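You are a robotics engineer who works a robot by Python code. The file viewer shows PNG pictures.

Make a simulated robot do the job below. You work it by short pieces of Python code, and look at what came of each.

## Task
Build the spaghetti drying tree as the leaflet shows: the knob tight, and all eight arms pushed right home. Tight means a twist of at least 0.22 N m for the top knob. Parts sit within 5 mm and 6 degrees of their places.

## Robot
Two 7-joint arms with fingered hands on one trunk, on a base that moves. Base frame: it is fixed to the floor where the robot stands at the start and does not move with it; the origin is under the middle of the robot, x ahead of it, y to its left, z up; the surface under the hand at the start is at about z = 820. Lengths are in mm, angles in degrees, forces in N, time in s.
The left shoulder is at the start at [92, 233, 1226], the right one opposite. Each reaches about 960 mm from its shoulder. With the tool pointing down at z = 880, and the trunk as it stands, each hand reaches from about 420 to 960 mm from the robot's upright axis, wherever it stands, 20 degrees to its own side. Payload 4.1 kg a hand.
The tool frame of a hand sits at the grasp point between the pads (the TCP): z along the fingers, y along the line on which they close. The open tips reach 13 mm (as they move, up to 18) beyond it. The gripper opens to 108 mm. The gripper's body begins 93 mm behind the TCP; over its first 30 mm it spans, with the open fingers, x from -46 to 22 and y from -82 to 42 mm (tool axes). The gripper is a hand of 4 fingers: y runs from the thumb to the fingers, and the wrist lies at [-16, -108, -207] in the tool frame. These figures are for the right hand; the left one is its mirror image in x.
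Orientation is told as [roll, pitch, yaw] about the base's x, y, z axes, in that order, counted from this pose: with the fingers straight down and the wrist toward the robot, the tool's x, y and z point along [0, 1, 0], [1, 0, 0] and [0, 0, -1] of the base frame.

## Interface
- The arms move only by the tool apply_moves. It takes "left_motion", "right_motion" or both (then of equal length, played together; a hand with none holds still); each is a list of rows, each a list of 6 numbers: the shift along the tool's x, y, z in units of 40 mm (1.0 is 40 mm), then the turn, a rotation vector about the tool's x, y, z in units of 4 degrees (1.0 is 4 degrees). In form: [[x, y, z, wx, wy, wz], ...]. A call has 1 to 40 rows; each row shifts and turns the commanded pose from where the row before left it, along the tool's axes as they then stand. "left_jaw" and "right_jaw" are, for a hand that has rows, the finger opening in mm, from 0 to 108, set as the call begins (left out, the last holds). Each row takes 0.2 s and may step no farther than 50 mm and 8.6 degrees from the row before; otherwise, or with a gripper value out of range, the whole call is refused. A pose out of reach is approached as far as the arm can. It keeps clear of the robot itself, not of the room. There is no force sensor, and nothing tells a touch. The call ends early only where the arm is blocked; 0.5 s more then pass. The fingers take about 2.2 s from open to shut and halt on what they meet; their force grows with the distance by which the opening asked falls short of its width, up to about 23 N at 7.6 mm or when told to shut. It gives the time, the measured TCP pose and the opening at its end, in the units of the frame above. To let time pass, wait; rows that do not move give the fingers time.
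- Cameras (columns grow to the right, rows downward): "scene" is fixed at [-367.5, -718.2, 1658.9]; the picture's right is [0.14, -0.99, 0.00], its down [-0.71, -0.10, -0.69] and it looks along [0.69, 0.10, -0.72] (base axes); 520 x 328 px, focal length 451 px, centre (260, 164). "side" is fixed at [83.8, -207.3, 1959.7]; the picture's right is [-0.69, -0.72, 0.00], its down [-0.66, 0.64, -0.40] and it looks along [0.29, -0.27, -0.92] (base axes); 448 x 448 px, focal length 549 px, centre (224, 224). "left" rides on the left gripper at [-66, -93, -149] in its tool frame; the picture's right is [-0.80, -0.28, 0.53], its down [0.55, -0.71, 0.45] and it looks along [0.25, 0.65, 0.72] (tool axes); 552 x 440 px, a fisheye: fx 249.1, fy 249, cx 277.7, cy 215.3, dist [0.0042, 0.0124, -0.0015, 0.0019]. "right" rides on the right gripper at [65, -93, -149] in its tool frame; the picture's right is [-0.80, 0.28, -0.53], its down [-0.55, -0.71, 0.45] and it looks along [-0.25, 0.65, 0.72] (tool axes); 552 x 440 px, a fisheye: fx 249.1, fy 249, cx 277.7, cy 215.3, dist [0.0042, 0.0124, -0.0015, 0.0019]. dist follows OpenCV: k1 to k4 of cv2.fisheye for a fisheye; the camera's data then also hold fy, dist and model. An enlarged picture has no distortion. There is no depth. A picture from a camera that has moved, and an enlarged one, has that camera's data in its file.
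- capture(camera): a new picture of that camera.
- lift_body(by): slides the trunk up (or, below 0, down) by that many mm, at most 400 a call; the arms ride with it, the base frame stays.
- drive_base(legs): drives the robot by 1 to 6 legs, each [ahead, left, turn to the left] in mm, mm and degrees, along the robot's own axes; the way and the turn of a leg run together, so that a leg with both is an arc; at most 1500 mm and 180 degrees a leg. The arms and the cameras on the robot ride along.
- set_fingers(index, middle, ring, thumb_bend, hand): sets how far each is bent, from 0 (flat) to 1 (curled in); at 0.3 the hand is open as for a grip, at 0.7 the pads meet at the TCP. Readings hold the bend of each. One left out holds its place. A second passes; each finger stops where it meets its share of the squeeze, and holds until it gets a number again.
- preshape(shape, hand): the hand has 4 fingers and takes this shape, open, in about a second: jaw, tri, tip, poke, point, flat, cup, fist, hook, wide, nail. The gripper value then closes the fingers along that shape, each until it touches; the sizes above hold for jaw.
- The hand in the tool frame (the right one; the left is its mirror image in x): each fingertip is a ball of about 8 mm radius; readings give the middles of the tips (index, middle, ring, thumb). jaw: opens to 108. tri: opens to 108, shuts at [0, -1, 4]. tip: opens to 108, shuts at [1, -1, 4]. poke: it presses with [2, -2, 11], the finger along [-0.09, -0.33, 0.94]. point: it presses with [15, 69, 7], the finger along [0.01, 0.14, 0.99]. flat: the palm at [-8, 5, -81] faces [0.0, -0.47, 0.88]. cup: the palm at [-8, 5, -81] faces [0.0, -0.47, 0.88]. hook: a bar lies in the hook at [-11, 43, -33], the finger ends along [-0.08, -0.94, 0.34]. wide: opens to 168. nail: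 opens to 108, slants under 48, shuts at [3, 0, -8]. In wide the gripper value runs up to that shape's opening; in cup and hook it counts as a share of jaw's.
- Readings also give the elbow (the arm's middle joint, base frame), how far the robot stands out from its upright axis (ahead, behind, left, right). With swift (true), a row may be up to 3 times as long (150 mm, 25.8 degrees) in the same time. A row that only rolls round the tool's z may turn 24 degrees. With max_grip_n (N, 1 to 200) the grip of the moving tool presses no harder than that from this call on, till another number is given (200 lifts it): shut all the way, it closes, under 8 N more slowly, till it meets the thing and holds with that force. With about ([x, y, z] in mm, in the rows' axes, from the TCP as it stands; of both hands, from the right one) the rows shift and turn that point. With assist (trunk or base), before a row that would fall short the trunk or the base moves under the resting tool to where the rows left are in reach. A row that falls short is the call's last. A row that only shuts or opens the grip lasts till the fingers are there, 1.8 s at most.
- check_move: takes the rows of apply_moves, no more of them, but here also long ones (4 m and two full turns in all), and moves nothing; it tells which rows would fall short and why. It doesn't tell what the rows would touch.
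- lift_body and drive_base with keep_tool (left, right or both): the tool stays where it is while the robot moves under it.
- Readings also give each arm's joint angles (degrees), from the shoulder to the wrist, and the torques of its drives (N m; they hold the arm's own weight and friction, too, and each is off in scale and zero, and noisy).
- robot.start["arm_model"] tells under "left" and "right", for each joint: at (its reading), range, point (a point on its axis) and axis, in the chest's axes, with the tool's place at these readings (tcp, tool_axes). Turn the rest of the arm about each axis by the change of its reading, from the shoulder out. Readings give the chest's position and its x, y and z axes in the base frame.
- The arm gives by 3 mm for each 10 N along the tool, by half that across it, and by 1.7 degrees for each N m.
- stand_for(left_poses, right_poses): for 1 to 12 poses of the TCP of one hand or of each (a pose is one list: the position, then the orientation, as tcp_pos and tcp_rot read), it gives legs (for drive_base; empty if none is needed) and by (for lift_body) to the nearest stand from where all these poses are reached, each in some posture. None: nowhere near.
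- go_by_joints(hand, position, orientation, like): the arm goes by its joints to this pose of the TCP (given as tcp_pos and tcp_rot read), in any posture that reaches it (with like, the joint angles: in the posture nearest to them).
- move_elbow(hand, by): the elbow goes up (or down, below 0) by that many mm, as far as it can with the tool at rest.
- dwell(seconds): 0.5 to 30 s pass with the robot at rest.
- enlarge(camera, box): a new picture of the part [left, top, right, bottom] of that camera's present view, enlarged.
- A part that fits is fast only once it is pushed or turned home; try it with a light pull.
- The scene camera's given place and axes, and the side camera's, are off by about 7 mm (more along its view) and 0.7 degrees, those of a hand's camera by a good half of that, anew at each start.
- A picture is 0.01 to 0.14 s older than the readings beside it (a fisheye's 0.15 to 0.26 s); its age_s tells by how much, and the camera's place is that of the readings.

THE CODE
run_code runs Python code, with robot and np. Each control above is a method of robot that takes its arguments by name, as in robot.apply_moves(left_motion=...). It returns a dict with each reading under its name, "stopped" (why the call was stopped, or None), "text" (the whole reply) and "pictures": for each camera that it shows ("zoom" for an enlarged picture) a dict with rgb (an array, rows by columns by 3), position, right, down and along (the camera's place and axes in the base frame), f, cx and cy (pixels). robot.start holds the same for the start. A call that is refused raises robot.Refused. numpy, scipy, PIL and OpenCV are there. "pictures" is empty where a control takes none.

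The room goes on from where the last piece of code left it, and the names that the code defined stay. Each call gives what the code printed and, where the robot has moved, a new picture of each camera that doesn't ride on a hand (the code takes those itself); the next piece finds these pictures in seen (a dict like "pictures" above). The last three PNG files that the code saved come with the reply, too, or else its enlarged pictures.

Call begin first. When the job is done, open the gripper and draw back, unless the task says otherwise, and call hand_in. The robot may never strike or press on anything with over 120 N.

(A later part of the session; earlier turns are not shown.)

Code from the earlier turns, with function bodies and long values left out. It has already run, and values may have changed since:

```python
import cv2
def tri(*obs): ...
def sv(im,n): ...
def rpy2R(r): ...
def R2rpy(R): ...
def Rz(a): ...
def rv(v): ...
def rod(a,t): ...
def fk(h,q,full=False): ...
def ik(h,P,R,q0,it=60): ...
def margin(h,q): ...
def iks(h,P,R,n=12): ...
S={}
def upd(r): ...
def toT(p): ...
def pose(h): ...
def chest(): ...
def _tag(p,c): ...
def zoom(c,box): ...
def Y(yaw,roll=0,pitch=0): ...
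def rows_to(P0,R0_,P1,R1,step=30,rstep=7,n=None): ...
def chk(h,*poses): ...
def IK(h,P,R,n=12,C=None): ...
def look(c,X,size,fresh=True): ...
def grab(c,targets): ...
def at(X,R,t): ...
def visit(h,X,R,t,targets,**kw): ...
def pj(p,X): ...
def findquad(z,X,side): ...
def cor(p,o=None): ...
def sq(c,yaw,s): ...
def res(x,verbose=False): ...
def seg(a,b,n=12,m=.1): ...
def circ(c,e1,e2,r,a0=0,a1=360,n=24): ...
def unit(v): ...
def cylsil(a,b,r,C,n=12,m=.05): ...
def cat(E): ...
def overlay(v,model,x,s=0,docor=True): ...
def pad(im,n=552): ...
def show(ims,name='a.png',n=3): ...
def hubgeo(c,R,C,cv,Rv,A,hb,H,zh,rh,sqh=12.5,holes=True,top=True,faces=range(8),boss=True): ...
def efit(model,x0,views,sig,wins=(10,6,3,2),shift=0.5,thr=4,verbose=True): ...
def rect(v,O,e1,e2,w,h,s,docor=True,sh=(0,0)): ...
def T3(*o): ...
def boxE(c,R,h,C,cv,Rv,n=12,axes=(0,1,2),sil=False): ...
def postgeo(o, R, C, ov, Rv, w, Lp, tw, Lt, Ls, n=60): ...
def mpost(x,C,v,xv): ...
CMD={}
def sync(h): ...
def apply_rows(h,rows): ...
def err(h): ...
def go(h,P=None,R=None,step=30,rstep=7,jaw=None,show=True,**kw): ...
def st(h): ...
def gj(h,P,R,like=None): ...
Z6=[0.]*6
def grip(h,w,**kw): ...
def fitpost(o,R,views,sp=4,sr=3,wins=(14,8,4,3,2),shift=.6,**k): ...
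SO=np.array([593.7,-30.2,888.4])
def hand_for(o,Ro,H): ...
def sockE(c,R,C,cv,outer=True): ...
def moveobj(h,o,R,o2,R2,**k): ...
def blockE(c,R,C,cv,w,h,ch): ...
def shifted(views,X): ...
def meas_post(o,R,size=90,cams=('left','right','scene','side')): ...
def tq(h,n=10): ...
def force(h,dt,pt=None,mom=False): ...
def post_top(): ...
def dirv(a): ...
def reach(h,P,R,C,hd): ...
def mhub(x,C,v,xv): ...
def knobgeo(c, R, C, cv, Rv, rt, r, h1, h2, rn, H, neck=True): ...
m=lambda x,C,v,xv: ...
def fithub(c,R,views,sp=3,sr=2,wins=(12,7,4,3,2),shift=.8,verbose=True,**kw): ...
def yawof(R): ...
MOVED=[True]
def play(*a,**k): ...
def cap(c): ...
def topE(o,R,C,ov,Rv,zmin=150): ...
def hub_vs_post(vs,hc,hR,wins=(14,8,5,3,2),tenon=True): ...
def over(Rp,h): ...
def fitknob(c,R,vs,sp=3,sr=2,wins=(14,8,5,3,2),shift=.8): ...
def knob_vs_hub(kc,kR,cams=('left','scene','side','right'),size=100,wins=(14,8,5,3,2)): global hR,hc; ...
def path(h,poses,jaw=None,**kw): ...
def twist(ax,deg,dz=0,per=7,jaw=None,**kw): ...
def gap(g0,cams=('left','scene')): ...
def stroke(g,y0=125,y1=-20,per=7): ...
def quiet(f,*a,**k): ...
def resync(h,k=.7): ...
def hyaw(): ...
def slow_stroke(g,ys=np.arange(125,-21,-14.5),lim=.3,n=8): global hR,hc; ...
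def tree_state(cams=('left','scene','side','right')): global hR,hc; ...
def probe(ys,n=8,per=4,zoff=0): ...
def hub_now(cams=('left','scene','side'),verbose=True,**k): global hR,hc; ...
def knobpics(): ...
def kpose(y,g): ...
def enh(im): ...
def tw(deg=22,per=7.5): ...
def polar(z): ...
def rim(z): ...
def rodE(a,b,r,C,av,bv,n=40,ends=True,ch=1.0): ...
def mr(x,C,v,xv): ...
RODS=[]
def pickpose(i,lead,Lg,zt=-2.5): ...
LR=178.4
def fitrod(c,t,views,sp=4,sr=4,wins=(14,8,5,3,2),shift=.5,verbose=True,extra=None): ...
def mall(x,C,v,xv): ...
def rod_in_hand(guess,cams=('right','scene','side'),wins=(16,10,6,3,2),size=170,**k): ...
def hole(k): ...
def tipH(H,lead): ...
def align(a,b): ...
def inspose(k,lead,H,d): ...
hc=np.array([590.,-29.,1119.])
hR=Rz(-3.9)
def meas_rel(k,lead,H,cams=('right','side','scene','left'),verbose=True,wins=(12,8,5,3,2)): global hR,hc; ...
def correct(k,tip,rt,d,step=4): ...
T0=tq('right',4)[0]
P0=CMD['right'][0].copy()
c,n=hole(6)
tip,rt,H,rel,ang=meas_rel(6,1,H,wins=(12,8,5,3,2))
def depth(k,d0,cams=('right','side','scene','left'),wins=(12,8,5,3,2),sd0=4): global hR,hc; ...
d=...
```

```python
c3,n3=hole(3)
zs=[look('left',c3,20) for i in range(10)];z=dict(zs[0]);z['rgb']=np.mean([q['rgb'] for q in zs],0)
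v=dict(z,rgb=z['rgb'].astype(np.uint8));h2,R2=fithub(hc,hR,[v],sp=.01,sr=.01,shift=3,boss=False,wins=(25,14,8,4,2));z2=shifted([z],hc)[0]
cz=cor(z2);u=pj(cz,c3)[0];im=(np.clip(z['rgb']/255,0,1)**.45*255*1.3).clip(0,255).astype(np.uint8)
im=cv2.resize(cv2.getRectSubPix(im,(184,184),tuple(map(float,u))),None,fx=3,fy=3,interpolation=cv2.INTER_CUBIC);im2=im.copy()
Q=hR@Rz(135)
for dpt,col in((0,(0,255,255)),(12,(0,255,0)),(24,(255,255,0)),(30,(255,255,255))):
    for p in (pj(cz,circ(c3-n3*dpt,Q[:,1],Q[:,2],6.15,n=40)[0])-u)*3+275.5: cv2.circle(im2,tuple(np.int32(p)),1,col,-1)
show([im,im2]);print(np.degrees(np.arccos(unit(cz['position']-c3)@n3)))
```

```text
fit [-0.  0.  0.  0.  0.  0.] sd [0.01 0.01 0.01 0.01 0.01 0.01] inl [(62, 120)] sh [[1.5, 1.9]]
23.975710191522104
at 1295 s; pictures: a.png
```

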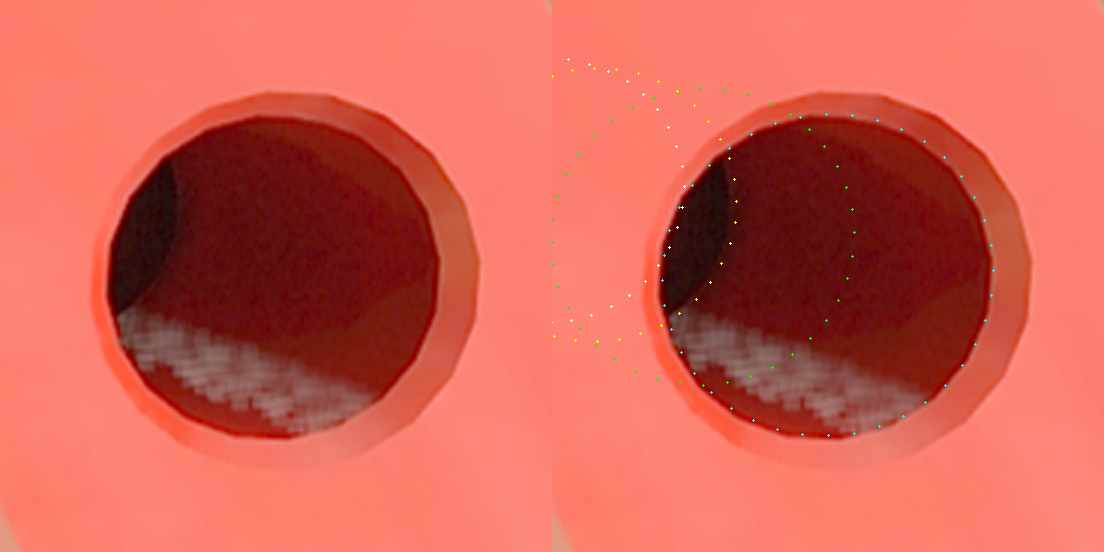

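```python
TL0=tq('left',6)[0]
go('right',P0-n*(2+26),step=2,show=False,max_grip_n=10)
for d in(30,34,37,40,43):
    go('right',P0-n*(2+d),step=2,show=False);T=[];TL=[]
    for i in range(3): upd(robot.dwell(seconds=.5));T.append(S['right_joint torques']);TL.append(S['left_joint torques'])
    F=force('right',np.mean(T,0)-T0);FL=force('left',np.mean(TL,0)-TL0)
    print(d,'push',round(F[:3]@n,1),F[:3].round(1),'left',FL[:3].round(1),S['right_bend'],S['left_bend'])
    hc=hc-n*2;dd=depth(6,23.5,wins=(10,5,3,2),cams=('right','scene','left'))
    if np.linalg.norm(F[:3])>15: break
show(efit.ims[:4]+[look('scene',SO,220)],n=3)
```

```text
30 push 3.6 [ 0.8 -3.7 -0.5] left [-0.8  3.5 -0.2] [0.66, 0.68, 0.69, 0.69] [0.67, 0.67, 0.67, 0.61]
>> arm 6 depth 23.54 +- 0.34 ang [-1.27 -0.  ] hub [ 590.9  -23.8 1117.1] -3.8 [116, 77, 100] [26, 58, 40, 88, 64, 67]
34 push 6.7 [ 1.5 -6.8 -0.6] left [-2.   7.9  0.8] [0.66, 0.68, 0.69, 0.68] [0.67, 0.67, 0.67, 0.61]
>> arm 6 depth 24.39 +- 0.46 ang [-1.44 -0.84] hub [ 591.8  -22.  1116.8] -3.4 [119, 77, 77] [27, 35, 40, 87, 58, 63]
37 push 6.1 [ 1.8 -6.2 -2.1] left [-2.1  7.6  1.4] [0.66, 0.68, 0.69, 0.68] [0.67, 0.67, 0.67, 0.61]
>> arm 6 depth 24.61 +- 0.36 ang [-1.56  0.5 ] hub [ 591.5  -21.5 1116.7] -3.6 [114, 68, 92] [28, 37, 39, 84, 61, 58]
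40 push 5.6 [ 1.8 -5.8 -5.2] left [-1.9  7.7  1.6] [0.67, 0.69, 0.69, 0.68] [0.67, 0.67, 0.67, 0.61]
>> arm 6 depth 25.36 +- 0.36 ang [-1.44  1.59] hub [ 589.7  -21.5 1116.7] -3.6 [120, 67, 109] [25, 39, 44, 88, 36, 8]
43 push 6.3 [ 2.  -6.5 -6.8] left [-1.5  7.2  1.6] [0.68, 0.69, 0.69, 0.68] [0.67, 0.67, 0.67, 0.61]
>> arm 6 depth 22.49 +- 0.59 ang [-1.14  1.19] hub [ 590.2  -20.8 1117. ] -3.4 [117, 75, 93] [22, 40, 41, 65, 18, 11]
at 1314 s; pictures: scene, side, a.png
```

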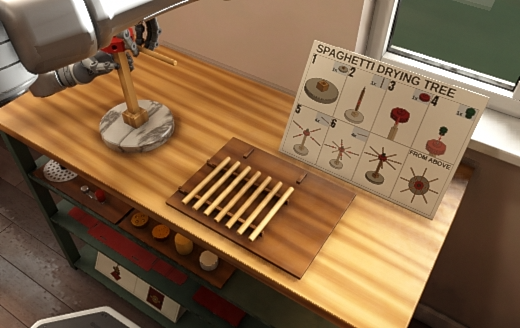

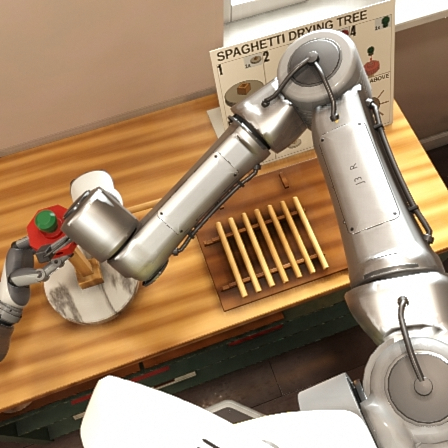

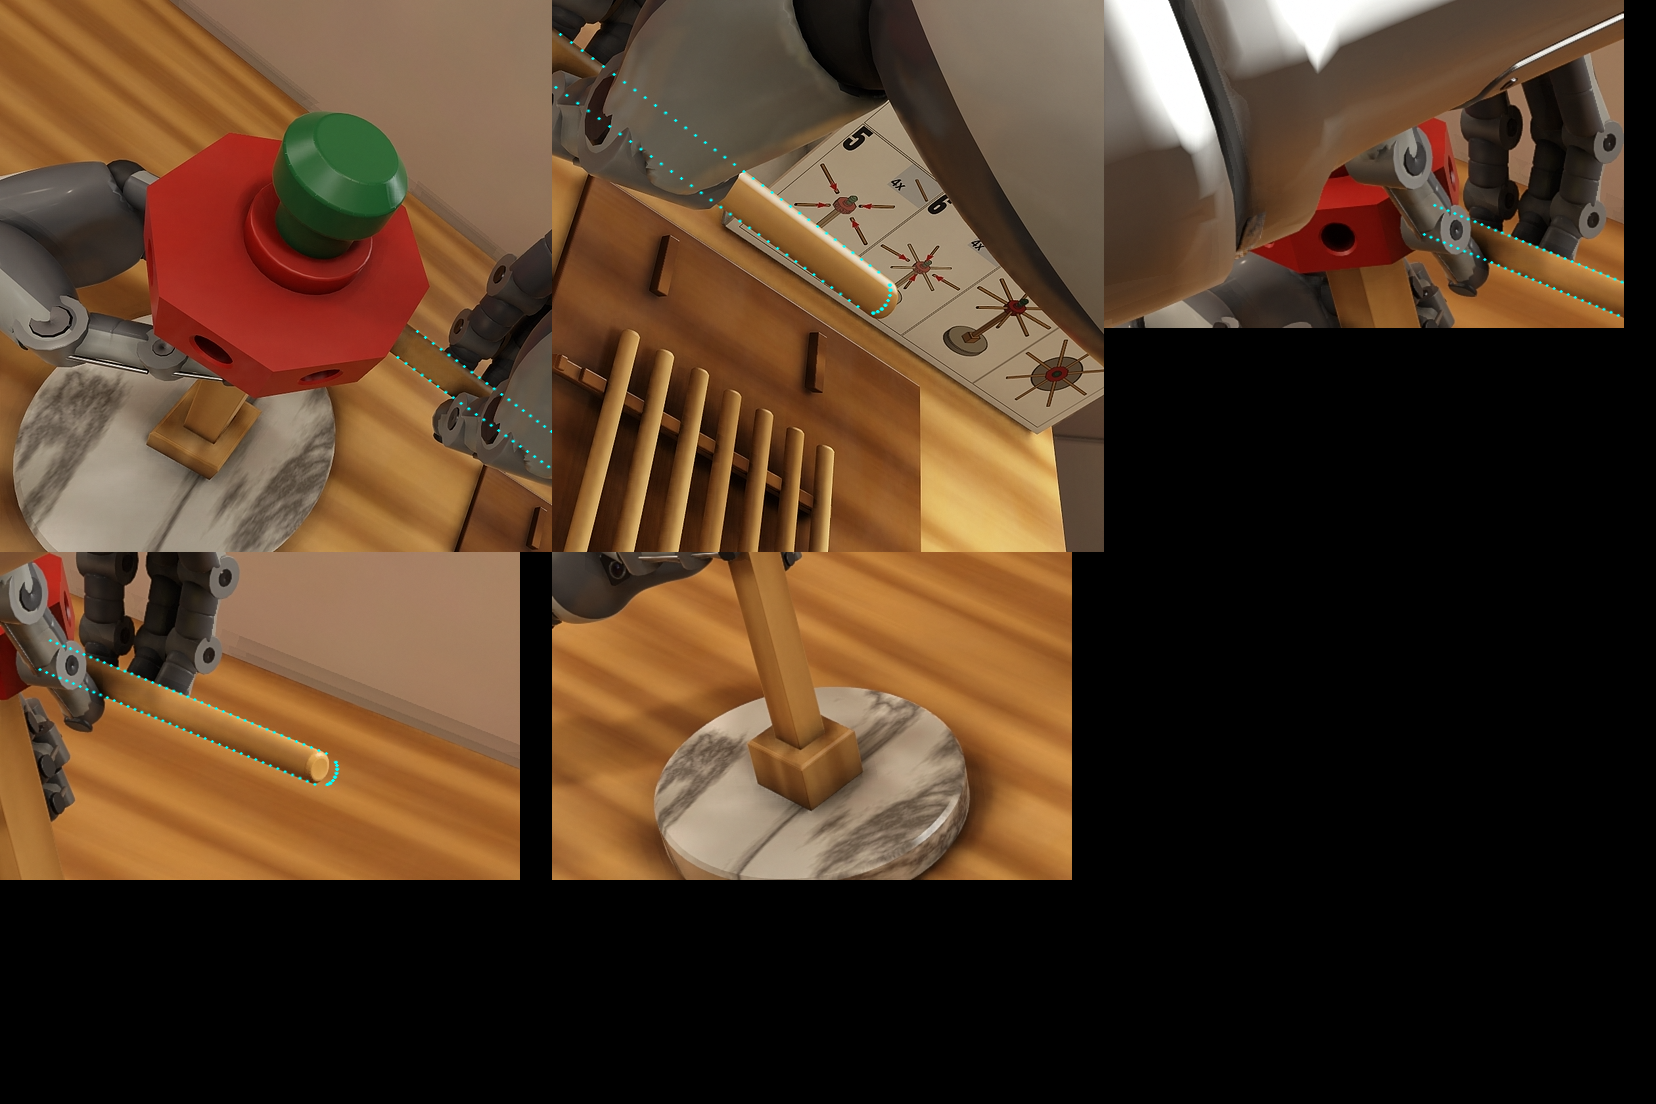

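```python
go('right',P0-n*(2+36)+[0,0,0],step=2,show=False,max_grip_n=3)
grip('right',34)
print(force('right',tq('right',3)[0]-T0).round(1),force('left',tq('left',3)[0]-TL0).round(1))
go('right',CMD['right'][0]+n*20+[0,0,45],step=8)
hc=np.array([590.5,-28,1118.8]);hR=Rz(-3.8)
dd=depth(6,24);show(efit.ims[:6],n=3)
```

```text
right w 32.4 [[8.4, 24.7, 3.8], [-8.7, 24.2, 3.6], [-27.8, 25.4, -0.1], [-1.9, -24.8, 3.4]] [0.57, 0.58, 0.58, 0.59]
[-0.3 -0.2 -0.2  0.  -0.1  0. ] [ 0.7 -0.4  0.5  0.  -0.   0. ]
right P [ 581.6 -128.3 1151.3] rpy [-2.   0.4  0.1] err [-1.25  0.79 -0.28 -0.06  0.27  0.21] w 32.4 q [ 87.  38. -94. 130.  45. -88. 115.] elb [ 499. -471. 1432.]
>> arm 6 depth 23.25 +- 0.33 ang [-1.66 -2.4 ] hub [ 591.7  -29.3 1118.3] -5.0 [103, 148, 90, 80] [21, 40, 1, 3, 50, 100, 80, 67]
at 1323 s; pictures: scene, side, a.png
```

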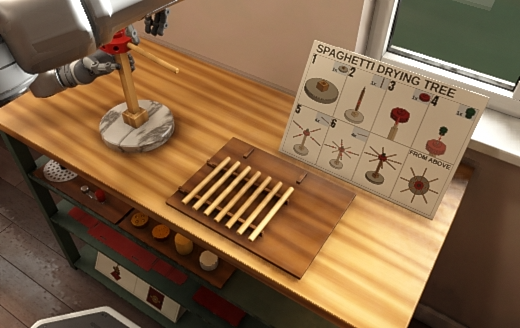

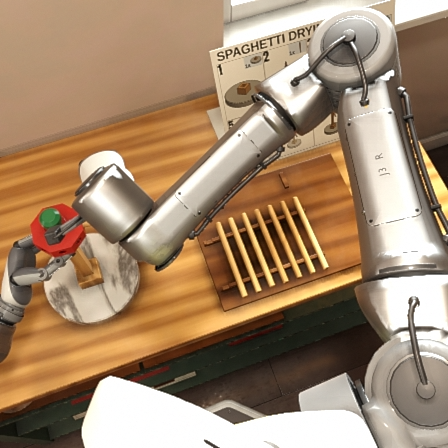

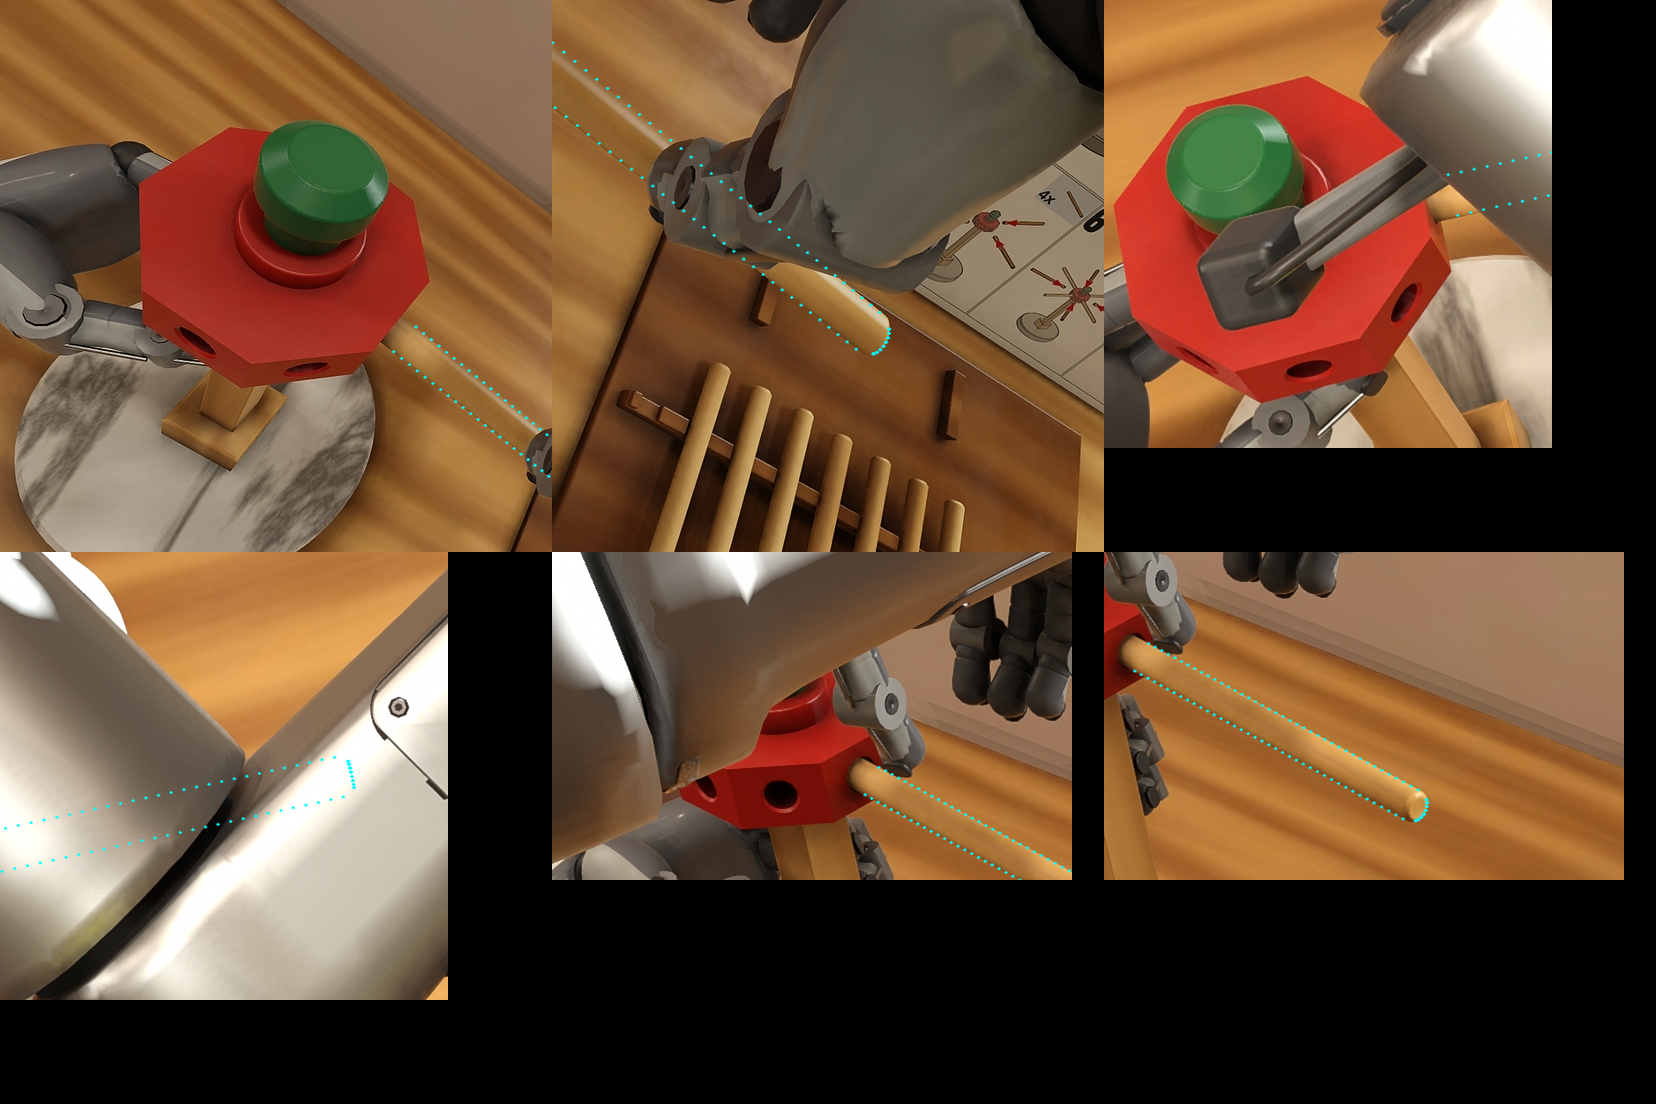

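```python
def rod_end(k,dd,ay,az):
    c,n=hole(k);Q=hR@Rz(45*k);t=unit(Q@[1,np.radians(ay),np.radians(az)]);return c+t*(LR-dd),t
e,t=rod_end(6,23.25,-1.66,-2.4);a=np.degrees(np.arctan2(t[1],t[0]));Rq=Y(a+90);print(e,a)
play('right',[Z6]*2,jaw=6,max_grip_n=200);print(S['right_fingertips'])
tipI=np.array(S['right_fingertips'][0]);resync('right')
th=unit([t[0],t[1],0])
Pq=at(e+th*(8+8),Rq,tipI)
go('right',Pq+[0,0,45],Rq,step=20);resync('right',.5);go('right',Pq,Rq,step=10);resync('right',.5);go('right',Pq,Rq)
show([look(cm,e,70) for cm in('right','scene','left')])
```

```text
[ 570.3  -225.17 1098.93] -96.60460533059513
[[7.9, 11.0, 3.4], [-10.5, 11.0, 3.4], [-28.3, 10.9, 0.2], [0.3, -12.2, 4.6]]
right P [ 557.1 -247.4 1148.5] rpy [ 0.1  0.3 -6.8] err [ 0.47  0.21  1.17  0.13  0.29 -0.2 ] w 4.5 q [ 81.  56. -97. 142.  38. -87. 118.] elb [ 444. -586. 1439.]
right P [ 556.2 -246.9 1100.9] rpy [-0.1 -0.3 -6.8] err [-0.39  0.72 -1.43 -0.13 -0.29 -0.2 ] w 4.5 q [  76.   54. -100.  139.   30.  -87.  119.] elb [ 449. -579. 1398.]
right P [ 558.4 -247.  1103.2] rpy [-0.1 -0.3 -6.8] err [ 1.8   0.65  0.87 -0.13 -0.29 -0.2 ] w 4.5 q [  76.   54. -100.  139.   30.  -87.  119.] elb [ 444. -582. 1399.]
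at 1331 s; pictures: scene, side, a.png
```

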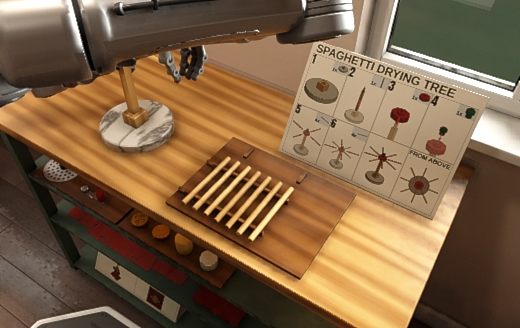

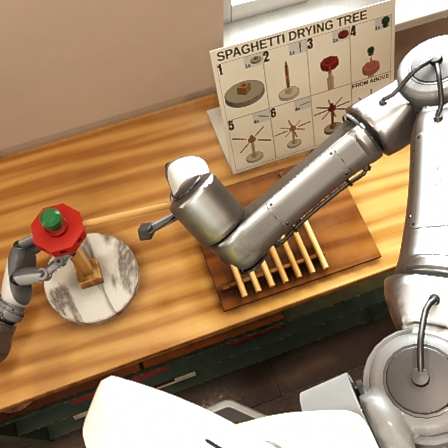

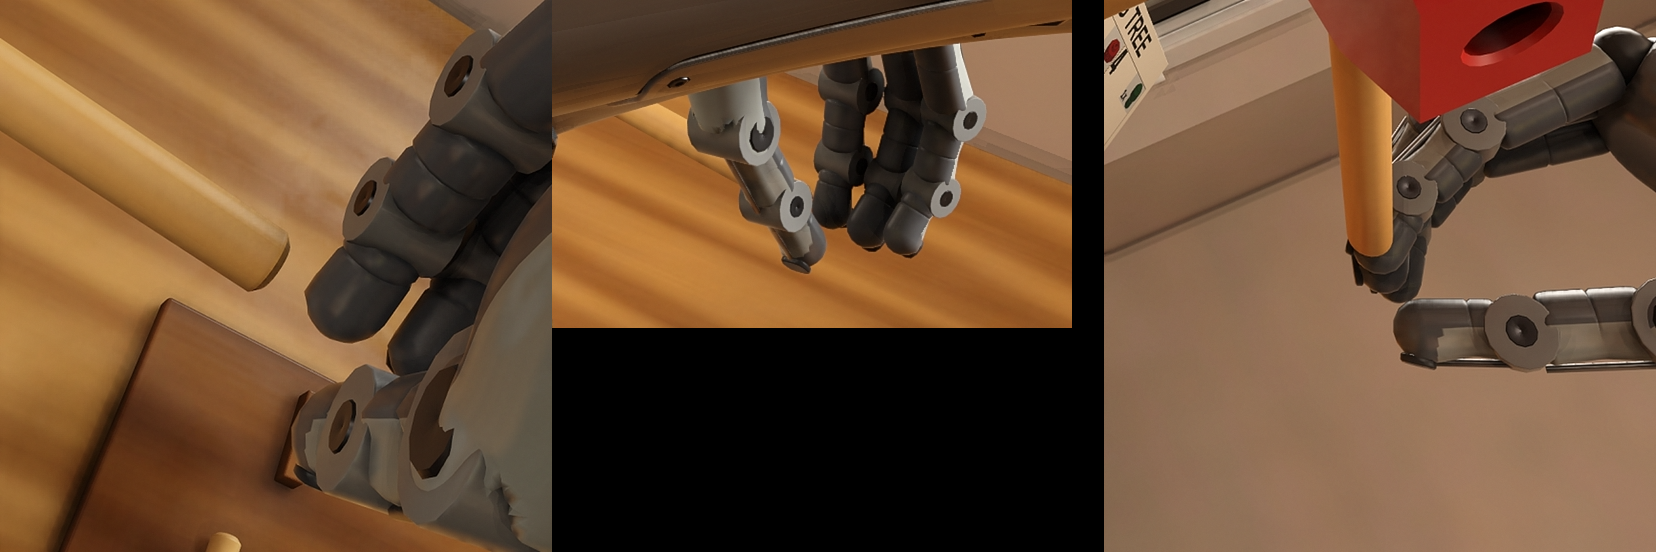

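```python
def both(n=3):
    T=[];TL=[]
    for i in range(n): upd(robot.dwell(seconds=.5));T.append(S['right_joint torques']);TL.append(S['left_joint torques'])
    return np.mean(T,0),np.mean(TL,0)
go('right',Pq+Rq@[0,-1,1],Rq,show=False)
T0,TL0=both(6);P0=CMD['right'][0].copy();pics=[]
for d in range(6,40,3):
    go('right',P0-th*d,step=1.5,show=False);a_,b_=both();F=force('right',a_-T0);FL=force('left',b_-TL0)
    print(d,'push',round(F[:3]@th,1),F[:3].round(1),'left',FL[:3].round(1),S['right_fingertips'][0],S['left_bend'])
    if d%6==0: pics.append(look('right',e-th*(d-8),70))
    if F[:3]@th>17 or np.linalg.norm(np.cross(F[:3],th))>5 or (d>20 and F[:3]@th<3): break
show(pics[-3:]+[look('left',hc-[0,0,50],150),look('scene',SO,220),look('side',hc,150)])
```

```text
6 push 0.2 [-0.2 -0.1  0. ] left [-0.7  0.1 -1.1] [7.9, 11.0, 3.4] [0.67, 0.67, 0.67, 0.6]
9 push 2.6 [-0.2 -2.6  0.4] left [-0.6  2.8 -1.5] [8.8, 10.7, 4.2] [0.67, 0.67, 0.67, 0.6]
12 push 6.1 [-0.4 -6.1  2. ] left [ 0.5  4.9 -0.9] [9.1, 11.1, 4.5] [0.67, 0.67, 0.67, 0.6]
15 push 9.0 [-1.  -9.   3.2] left [ 0.3  7.5 -0.4] [9.1, 12.3, 4.4] [0.67, 0.67, 0.67, 0.6]
18 push 9.9 [ 0.  -9.9  0.6] left [ 0.3  9.  -0.3] [9.4, 11.5, 3.7] [0.67, 0.67, 0.67, 0.6]
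21 push 14.6 [  0.  -14.7   0.8] left [ 0.4 10.2 -0.4] [9.1, 9.7, 4.3] [0.67, 0.67, 0.67, 0.6]
24 push 19.5 [ -0.6 -19.6   1.6] left [ 1.  12.1 -0.2] [9.8, 10.3, 3.7] [0.67, 0.67, 0.67, 0.6]
at 1355 s; pictures: scene, side, a.png
```

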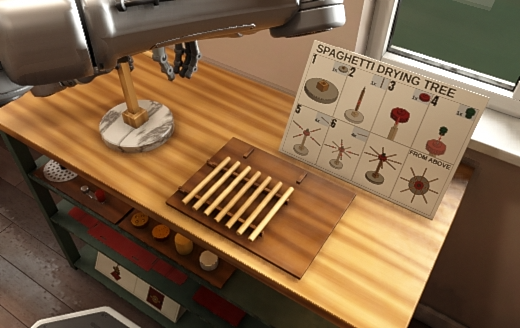

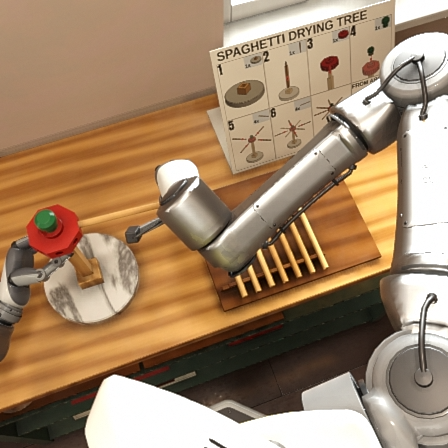

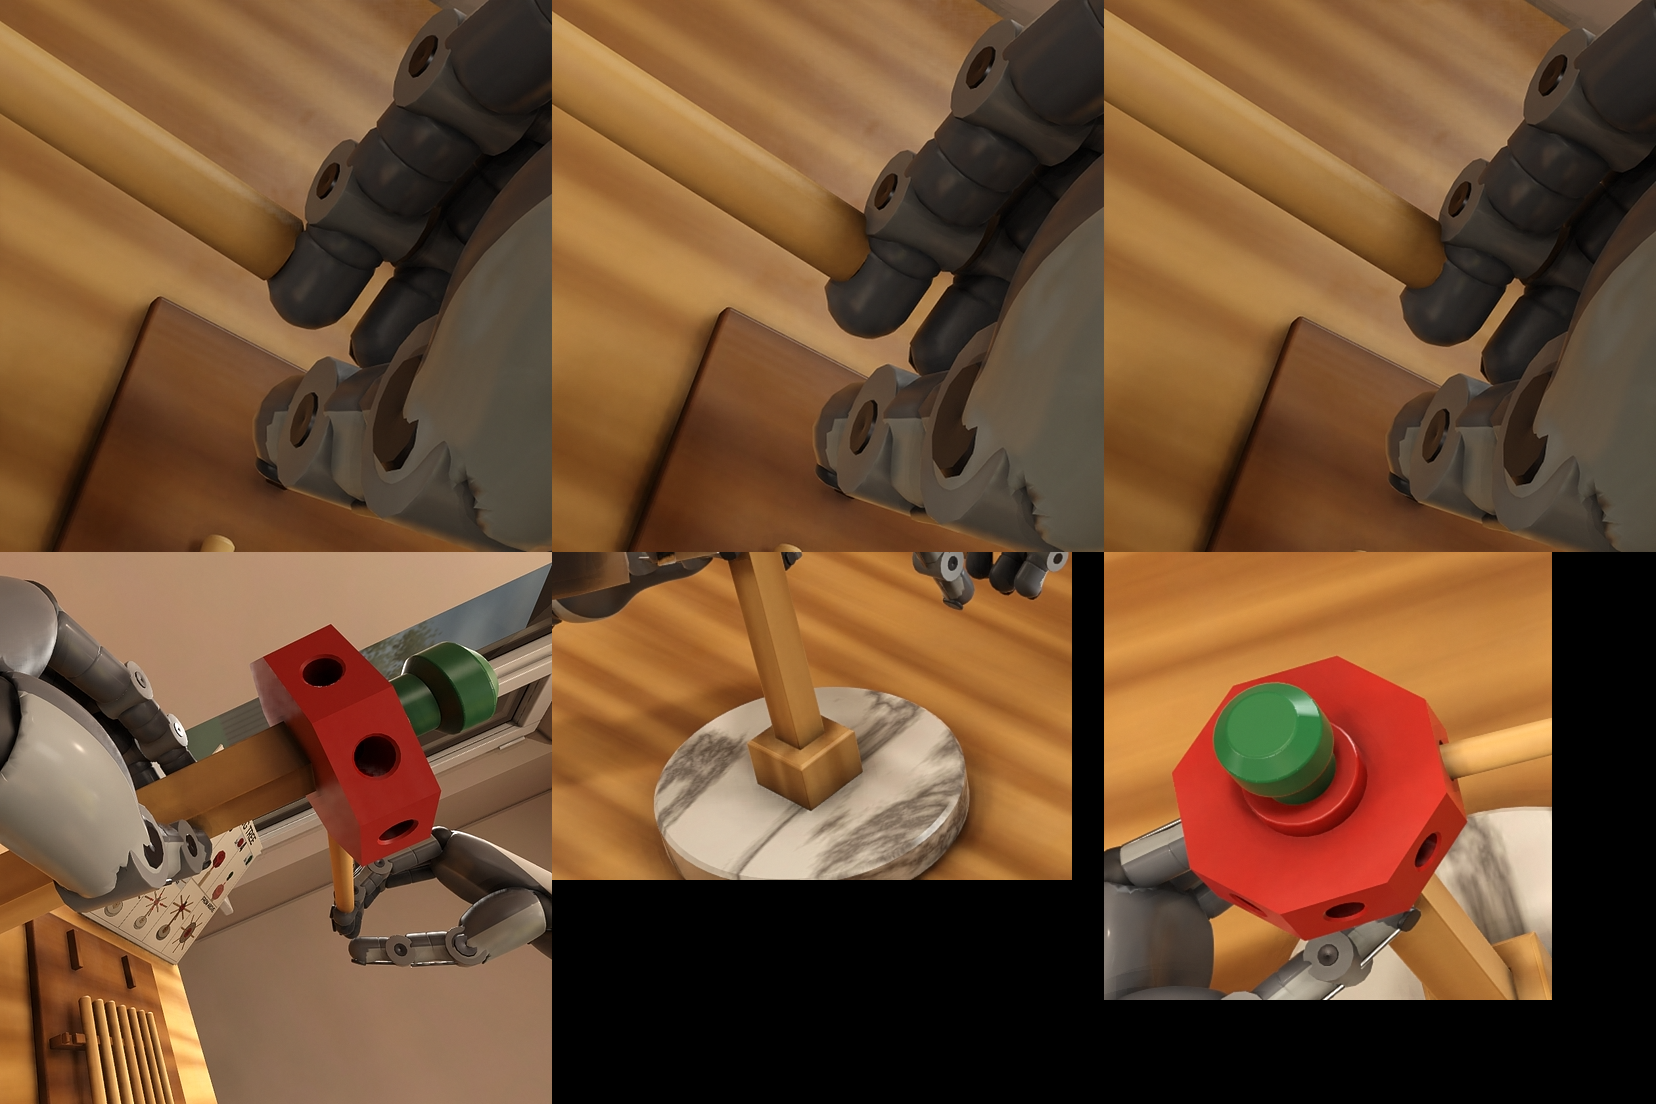

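```python
go('right',P0+th*5,step=2);go('right',CMD['right'][0]+[0,0,50],step=12)
go('right',[620,-200,1190],Y(60),step=20)
hc=np.array([591,-28.5,1118.8]);hR=Rz(-4.5)
dd=depth(6,24);show(efit.ims[:6],n=3)
```

```text
right P [ 554.1 -250.  1101.5] rpy [ 0.1  0.1 -6.4] err [-0.92  2.54  0.17  0.11  0.09  0.2 ] w 4.2 q [  75.   54. -100.  139.   30.  -86.  118.] elb [ 442. -584. 1399.]
right P [ 555.  -252.8 1151.8] rpy [ 0.1  0.1 -6.4] err [-0.09 -0.26  0.47  0.11  0.09  0.2 ] w 4.2 q [ 80.  57. -96. 143.  37. -87. 117.] elb [ 440. -590. 1437.]
right P [ 619.1 -198.9 1190.5] rpy [ 0.   0.1 59.9] err [-0.85  1.1   0.5  -0.09  0.05 -0.1 ] w 4.2 q [  96.   61. -104.  124.   68.  -29.   37.] elb [ 426. -585. 1528.]
>> arm 6 depth 23.39 +- 0.22 ang [-0.55 -2.02] hub [ 590.5  -29.4 1118.3] -4.1 [126, 149, 119, 108] [28, 84, 15, 68, 50, 104, 79, 78]
at 1363 s; pictures: scene, side, a.png
```

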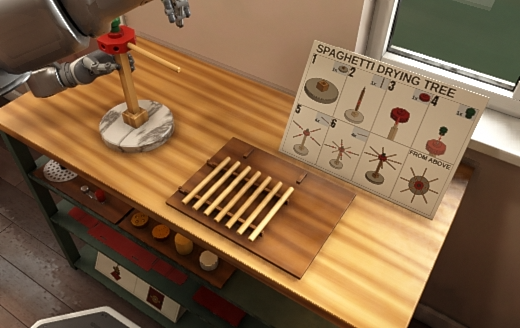

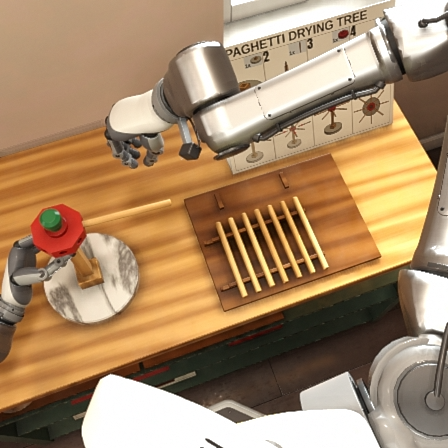

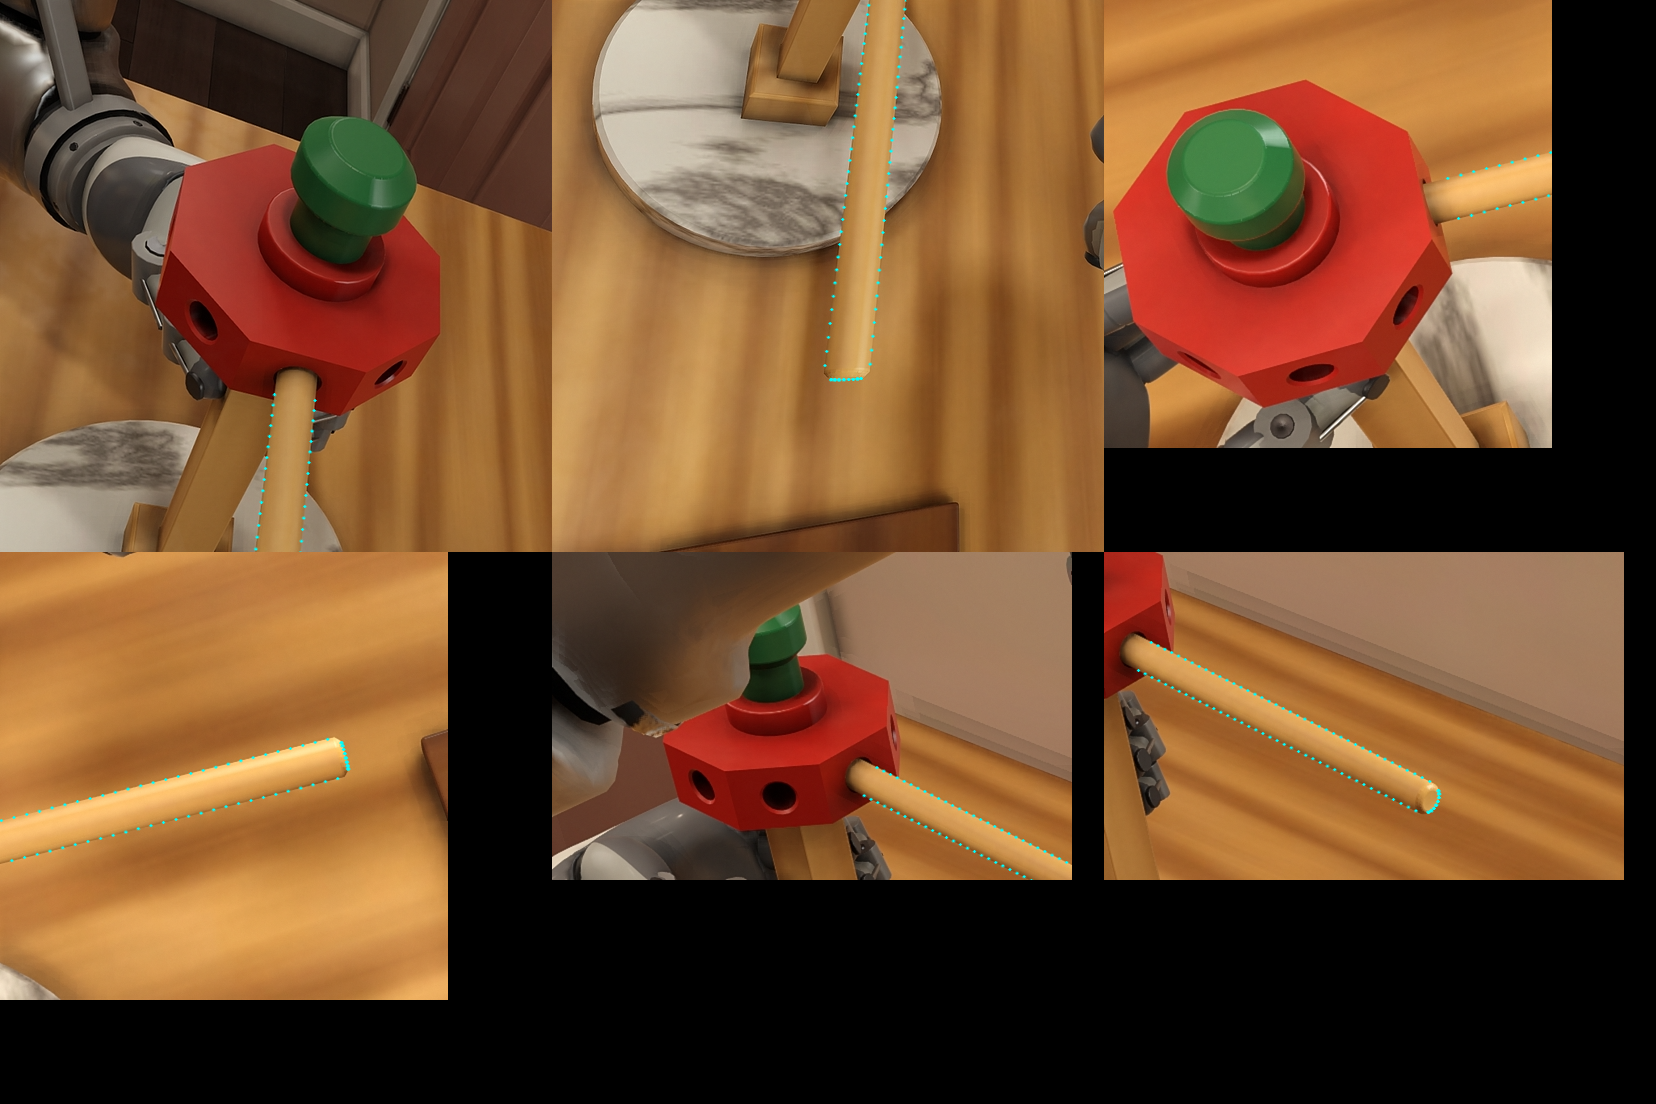

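```python
go('right',[600,-330,1200],Y(75),step=30,jaw=24);go('right',[560,-330,1020],Y(88),step=30);resync('right')
x=RODS[1];ends=[];ims=[]
for s in(-1,1):
    e=x[:3]+dirv(x[3])*89.2*s;R=Y(88.2);go('right',at(e,R,[65,-40,60]),R,step=25)
    for cm in('right','side'):
        z=look(cm,e,40);im=rect(z,e,dirv(x[3]),dirv(x[3]+90),24,24,23)
        for m_ in range(-3,4): cv2.line(im,(276+23*m_,20),(276+23*m_,120),(0,255,255),1)
        ims.append(im)
show(ims,n=2)
```

```text
right P [ 599.8 -329.6 1200.4] rpy [ 0.3 -0.3 75.1] err [-0.23  0.44  0.4   0.37  0.21  0.1 ] w 20.3 q [ 95.  77. -99. 122. 114. -34. -25.] elb [ 350. -657. 1538.]
right P [ 560.3 -329.  1019.4] rpy [ 0.2  0.3 88. ] err [ 0.27  0.96 -0.6  -0.29  0.21 -0.  ] w 20.3 q [  78.   67. -105.  117.  108.  -24.  -43.] elb [ 393. -639. 1446.]
right P [ 497.1 -280.5  910.5] rpy [-0.1  0.1 88.1] err [-0.38  0.32  0.11 -0.1  -0.1  -0.1 ] w 20.3 q [  62.   59. -108.  118.   60.  -16.   -8.] elb [ 396. -631. 1336.]
right P [ 676.2 -285.   912.4] rpy [ 0.2 -0.3 88.6] err [0.46 1.41 2.01 0.31 0.19 0.4 ] w 20.4 q [ 65.  45. -89.  80. 119. -37. -64.] elb [ 450. -547. 1317.]
at 1371 s; pictures: scene, side, a.png
```

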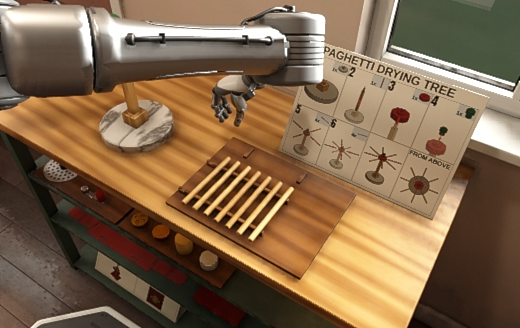

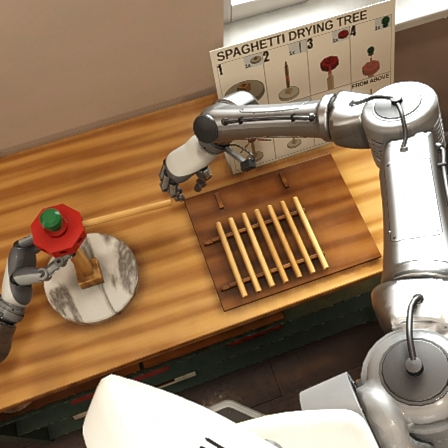

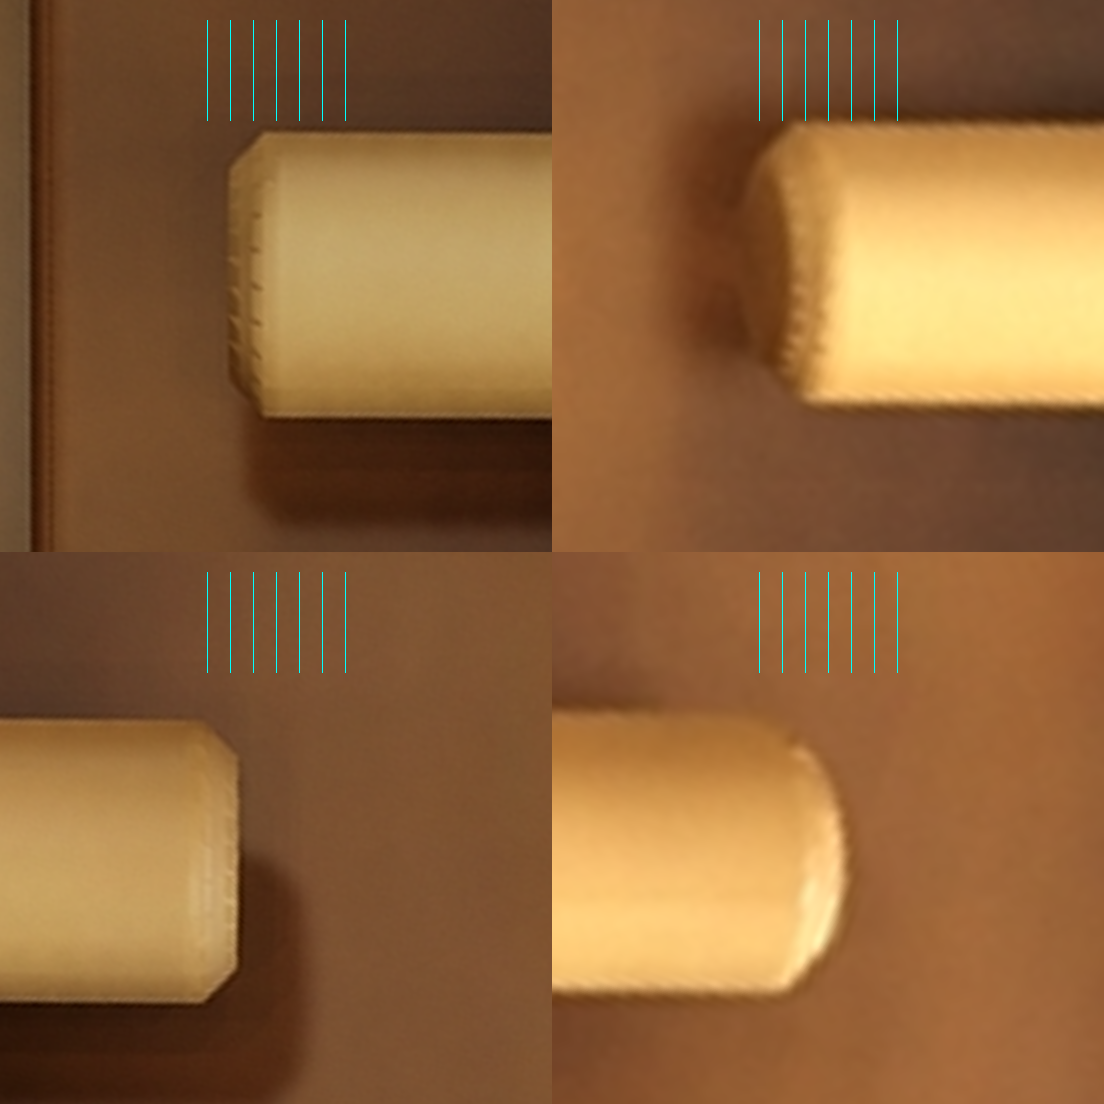

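```python
def rodE(a,b,r,C,av,bv,n=40,ends=True,ch=1.5):
    t=unit(b-a);E=cylsil(a+t*2,b-t*2,r,C,n,.01)
    for p,s in((a,-1),(b,1)):
        w=unit(C-p);ta=s*t;aa=unit(ta-(ta@w)*w);bb=np.cross(w,aa);P=[];T=[]
        for th_ in np.radians([-48,-40,-25,-12,-4,4,12,25,40,48]):
            d=np.cos(th_)*aa+np.sin(th_)*bb;rr=unit(d-(d@ta)*ta);p1=p+(r-ch)*rr;p2=p-ta*ch+r*rr
            P.append(p1 if p1@d>p2@d else p2);T.append(np.cross(w,d))
        E.append((np.array(P),np.array(T)))
    return E
vv=[look('side',[520,-400,849],220),look('scene',[520,-400,849],200)]
for i in(2,4,6):
    x=efit(mr,[*RODS[i][:4],180,5.95],vv,[2,2,.5,.5,2,.2],wins=(6,3,2),shift=.5)
LR=180.
go('right',[600,-330,1050],Y(80),step=30);go('right',[600,-300,1190],Y(65),step=30);go('right',[620,-200,1190],Y(60),step=30)
dd=depth(6,25)
e,t=rod_end(6,dd,-.5,-2.0);th=unit([t[0],t[1],0]);Rq=Y(np.degrees(np.arctan2(t[1],t[0]))+90+3)
Pq=at(e-t*70,Rq,[0,-.5,1.2]);go('right',Pq+[0,0,40],Rq,step=20);resync('right');go('right',Pq,Rq,step=8)
T0,TL0=both(4);grip('right',0,max_grip_n=6);P0=CMD['right'][0].copy()
for d in(0,2,4,6):
    go('right',P0+th*d,step=2,show=False);a_,b_=both();F=force('right',a_-T0);FL=force('left',b_-TL0);print(d,'push',round(F[:3]@th,1),F[:3].round(1),'left',FL[:3].round(1),S['right_bend'])
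    if F[:3]@th<-3.5: break
dd=depth(6,22,wins=(16,10,5,3,2));show(efit.ims[:6],n=3)
```

```text
fit [ 518.66 -352.61  850.25   -1.87  178.03    5.98] sd [0.46 0.37 0.44 0.05 0.35 0.04] inl [(95, 100), (92, 100)] sh [[-0.1, -0.0], [0.1, 0.1]]
fit [ 516.7  -414.6   850.33   -1.87  178.      5.98] sd [0.46 0.37 0.44 0.05 0.32 0.04] inl [(95, 100), (92, 100)] sh [[-0.2, 0.0], [0.1, 0.2]]
fit [ 513.8  -476.6   850.27   -1.87  179.83    5.99] sd [0.46 0.36 0.45 0.06 0.34 0.05] inl [(92, 100), (79, 100)] sh [[-0.2, 0.0], [0.1, 0.2]]
right P [ 599.7 -330.5 1050.8] rpy [-0.2 -0.2 80.1] err [-0.25 -0.55  0.8   0.16 -0.23  0.1 ] w 20.4 q [  82.   68. -105.  115.  108.  -24.  -35.] elb [ 394. -636. 1459.]
right P [ 600.2 -300.7 1190.2] rpy [ 0.3 -0.1 65. ] err [ 0.16 -0.72  0.2   0.22  0.23  0.  ] w 20.4 q [ 102.   74. -112.  128.   92.  -24.    5.] elb [ 364. -636. 1555.]
right P [ 619.2 -200.2 1190.8] rpy [ 0.  -0.4 60. ] err [-0.76 -0.17  0.8   0.35 -0.2   0.  ] w 20.4 q [  98.   61. -106.  125.   68.  -28.   37.] elb [ 423. -583. 1531.]
>> arm 6 depth 24.88 +- 0.22 ang [-0.55 -2.08] hub [ 589.5  -30.  1118. ] -4.4 [129, 148, 125, 110] [28, 77, 16, 75, 51, 104, 86, 86]
right P [ 579.1 -155.6 1144.7] rpy [ 0.1 -0.2 -1.9] err [-0.37  1.03  1.54  0.09 -0.2   0.04] w 20.4 q [ 85.  43. -96. 133.  41. -86. 118.] elb [ 487. -502. 1432.]
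right P [ 578.8 -156.  1103.2] rpy [ 0.1 -0.2 -1.9] err [-0.66  0.7   0.04  0.09 -0.2   0.04] w 20.4 q [  82.   41. -100.  130.   36.  -85.  119.] elb [ 491. -497. 1410.]
right w 5.6 [[8.7, 11.9, 5.2], [-8.8, 11.7, 4.0], [-28.2, 7.3, 0.6], [-0.2, -12.4, 3.9]] [0.67, 0.68, 0.7, 0.68]
0 push -0.1 [-0.   0.1 -0.1] left [-0.1  0.3  0. ] [0.67, 0.68, 0.7, 0.68]
2 push -0.0 [-0.1  0.  -0.2] left [ 0.2  0.5 -0.1] [0.66, 0.67, 0.7, 0.68]
4 push -0.3 [-0.4  0.4  0.1] left [-0.1  0.4  0. ] [0.66, 0.67, 0.7, 0.68]
6 push -0.3 [ 0.1  0.2 -0.2] left [ 0.2 -0.2 -0.3] [0.66, 0.67, 0.7, 0.68]
>> arm 6 depth 25.87 +- 0.36 ang [ 0.57 -1.37] hub [ 590.9  -28.3 1117.8] -3.6 [124, 140, 53, 107] [10, 18, 7, 1, 19, 29, 48, 35]
at 1395 s; pictures: scene, side, a.png
```

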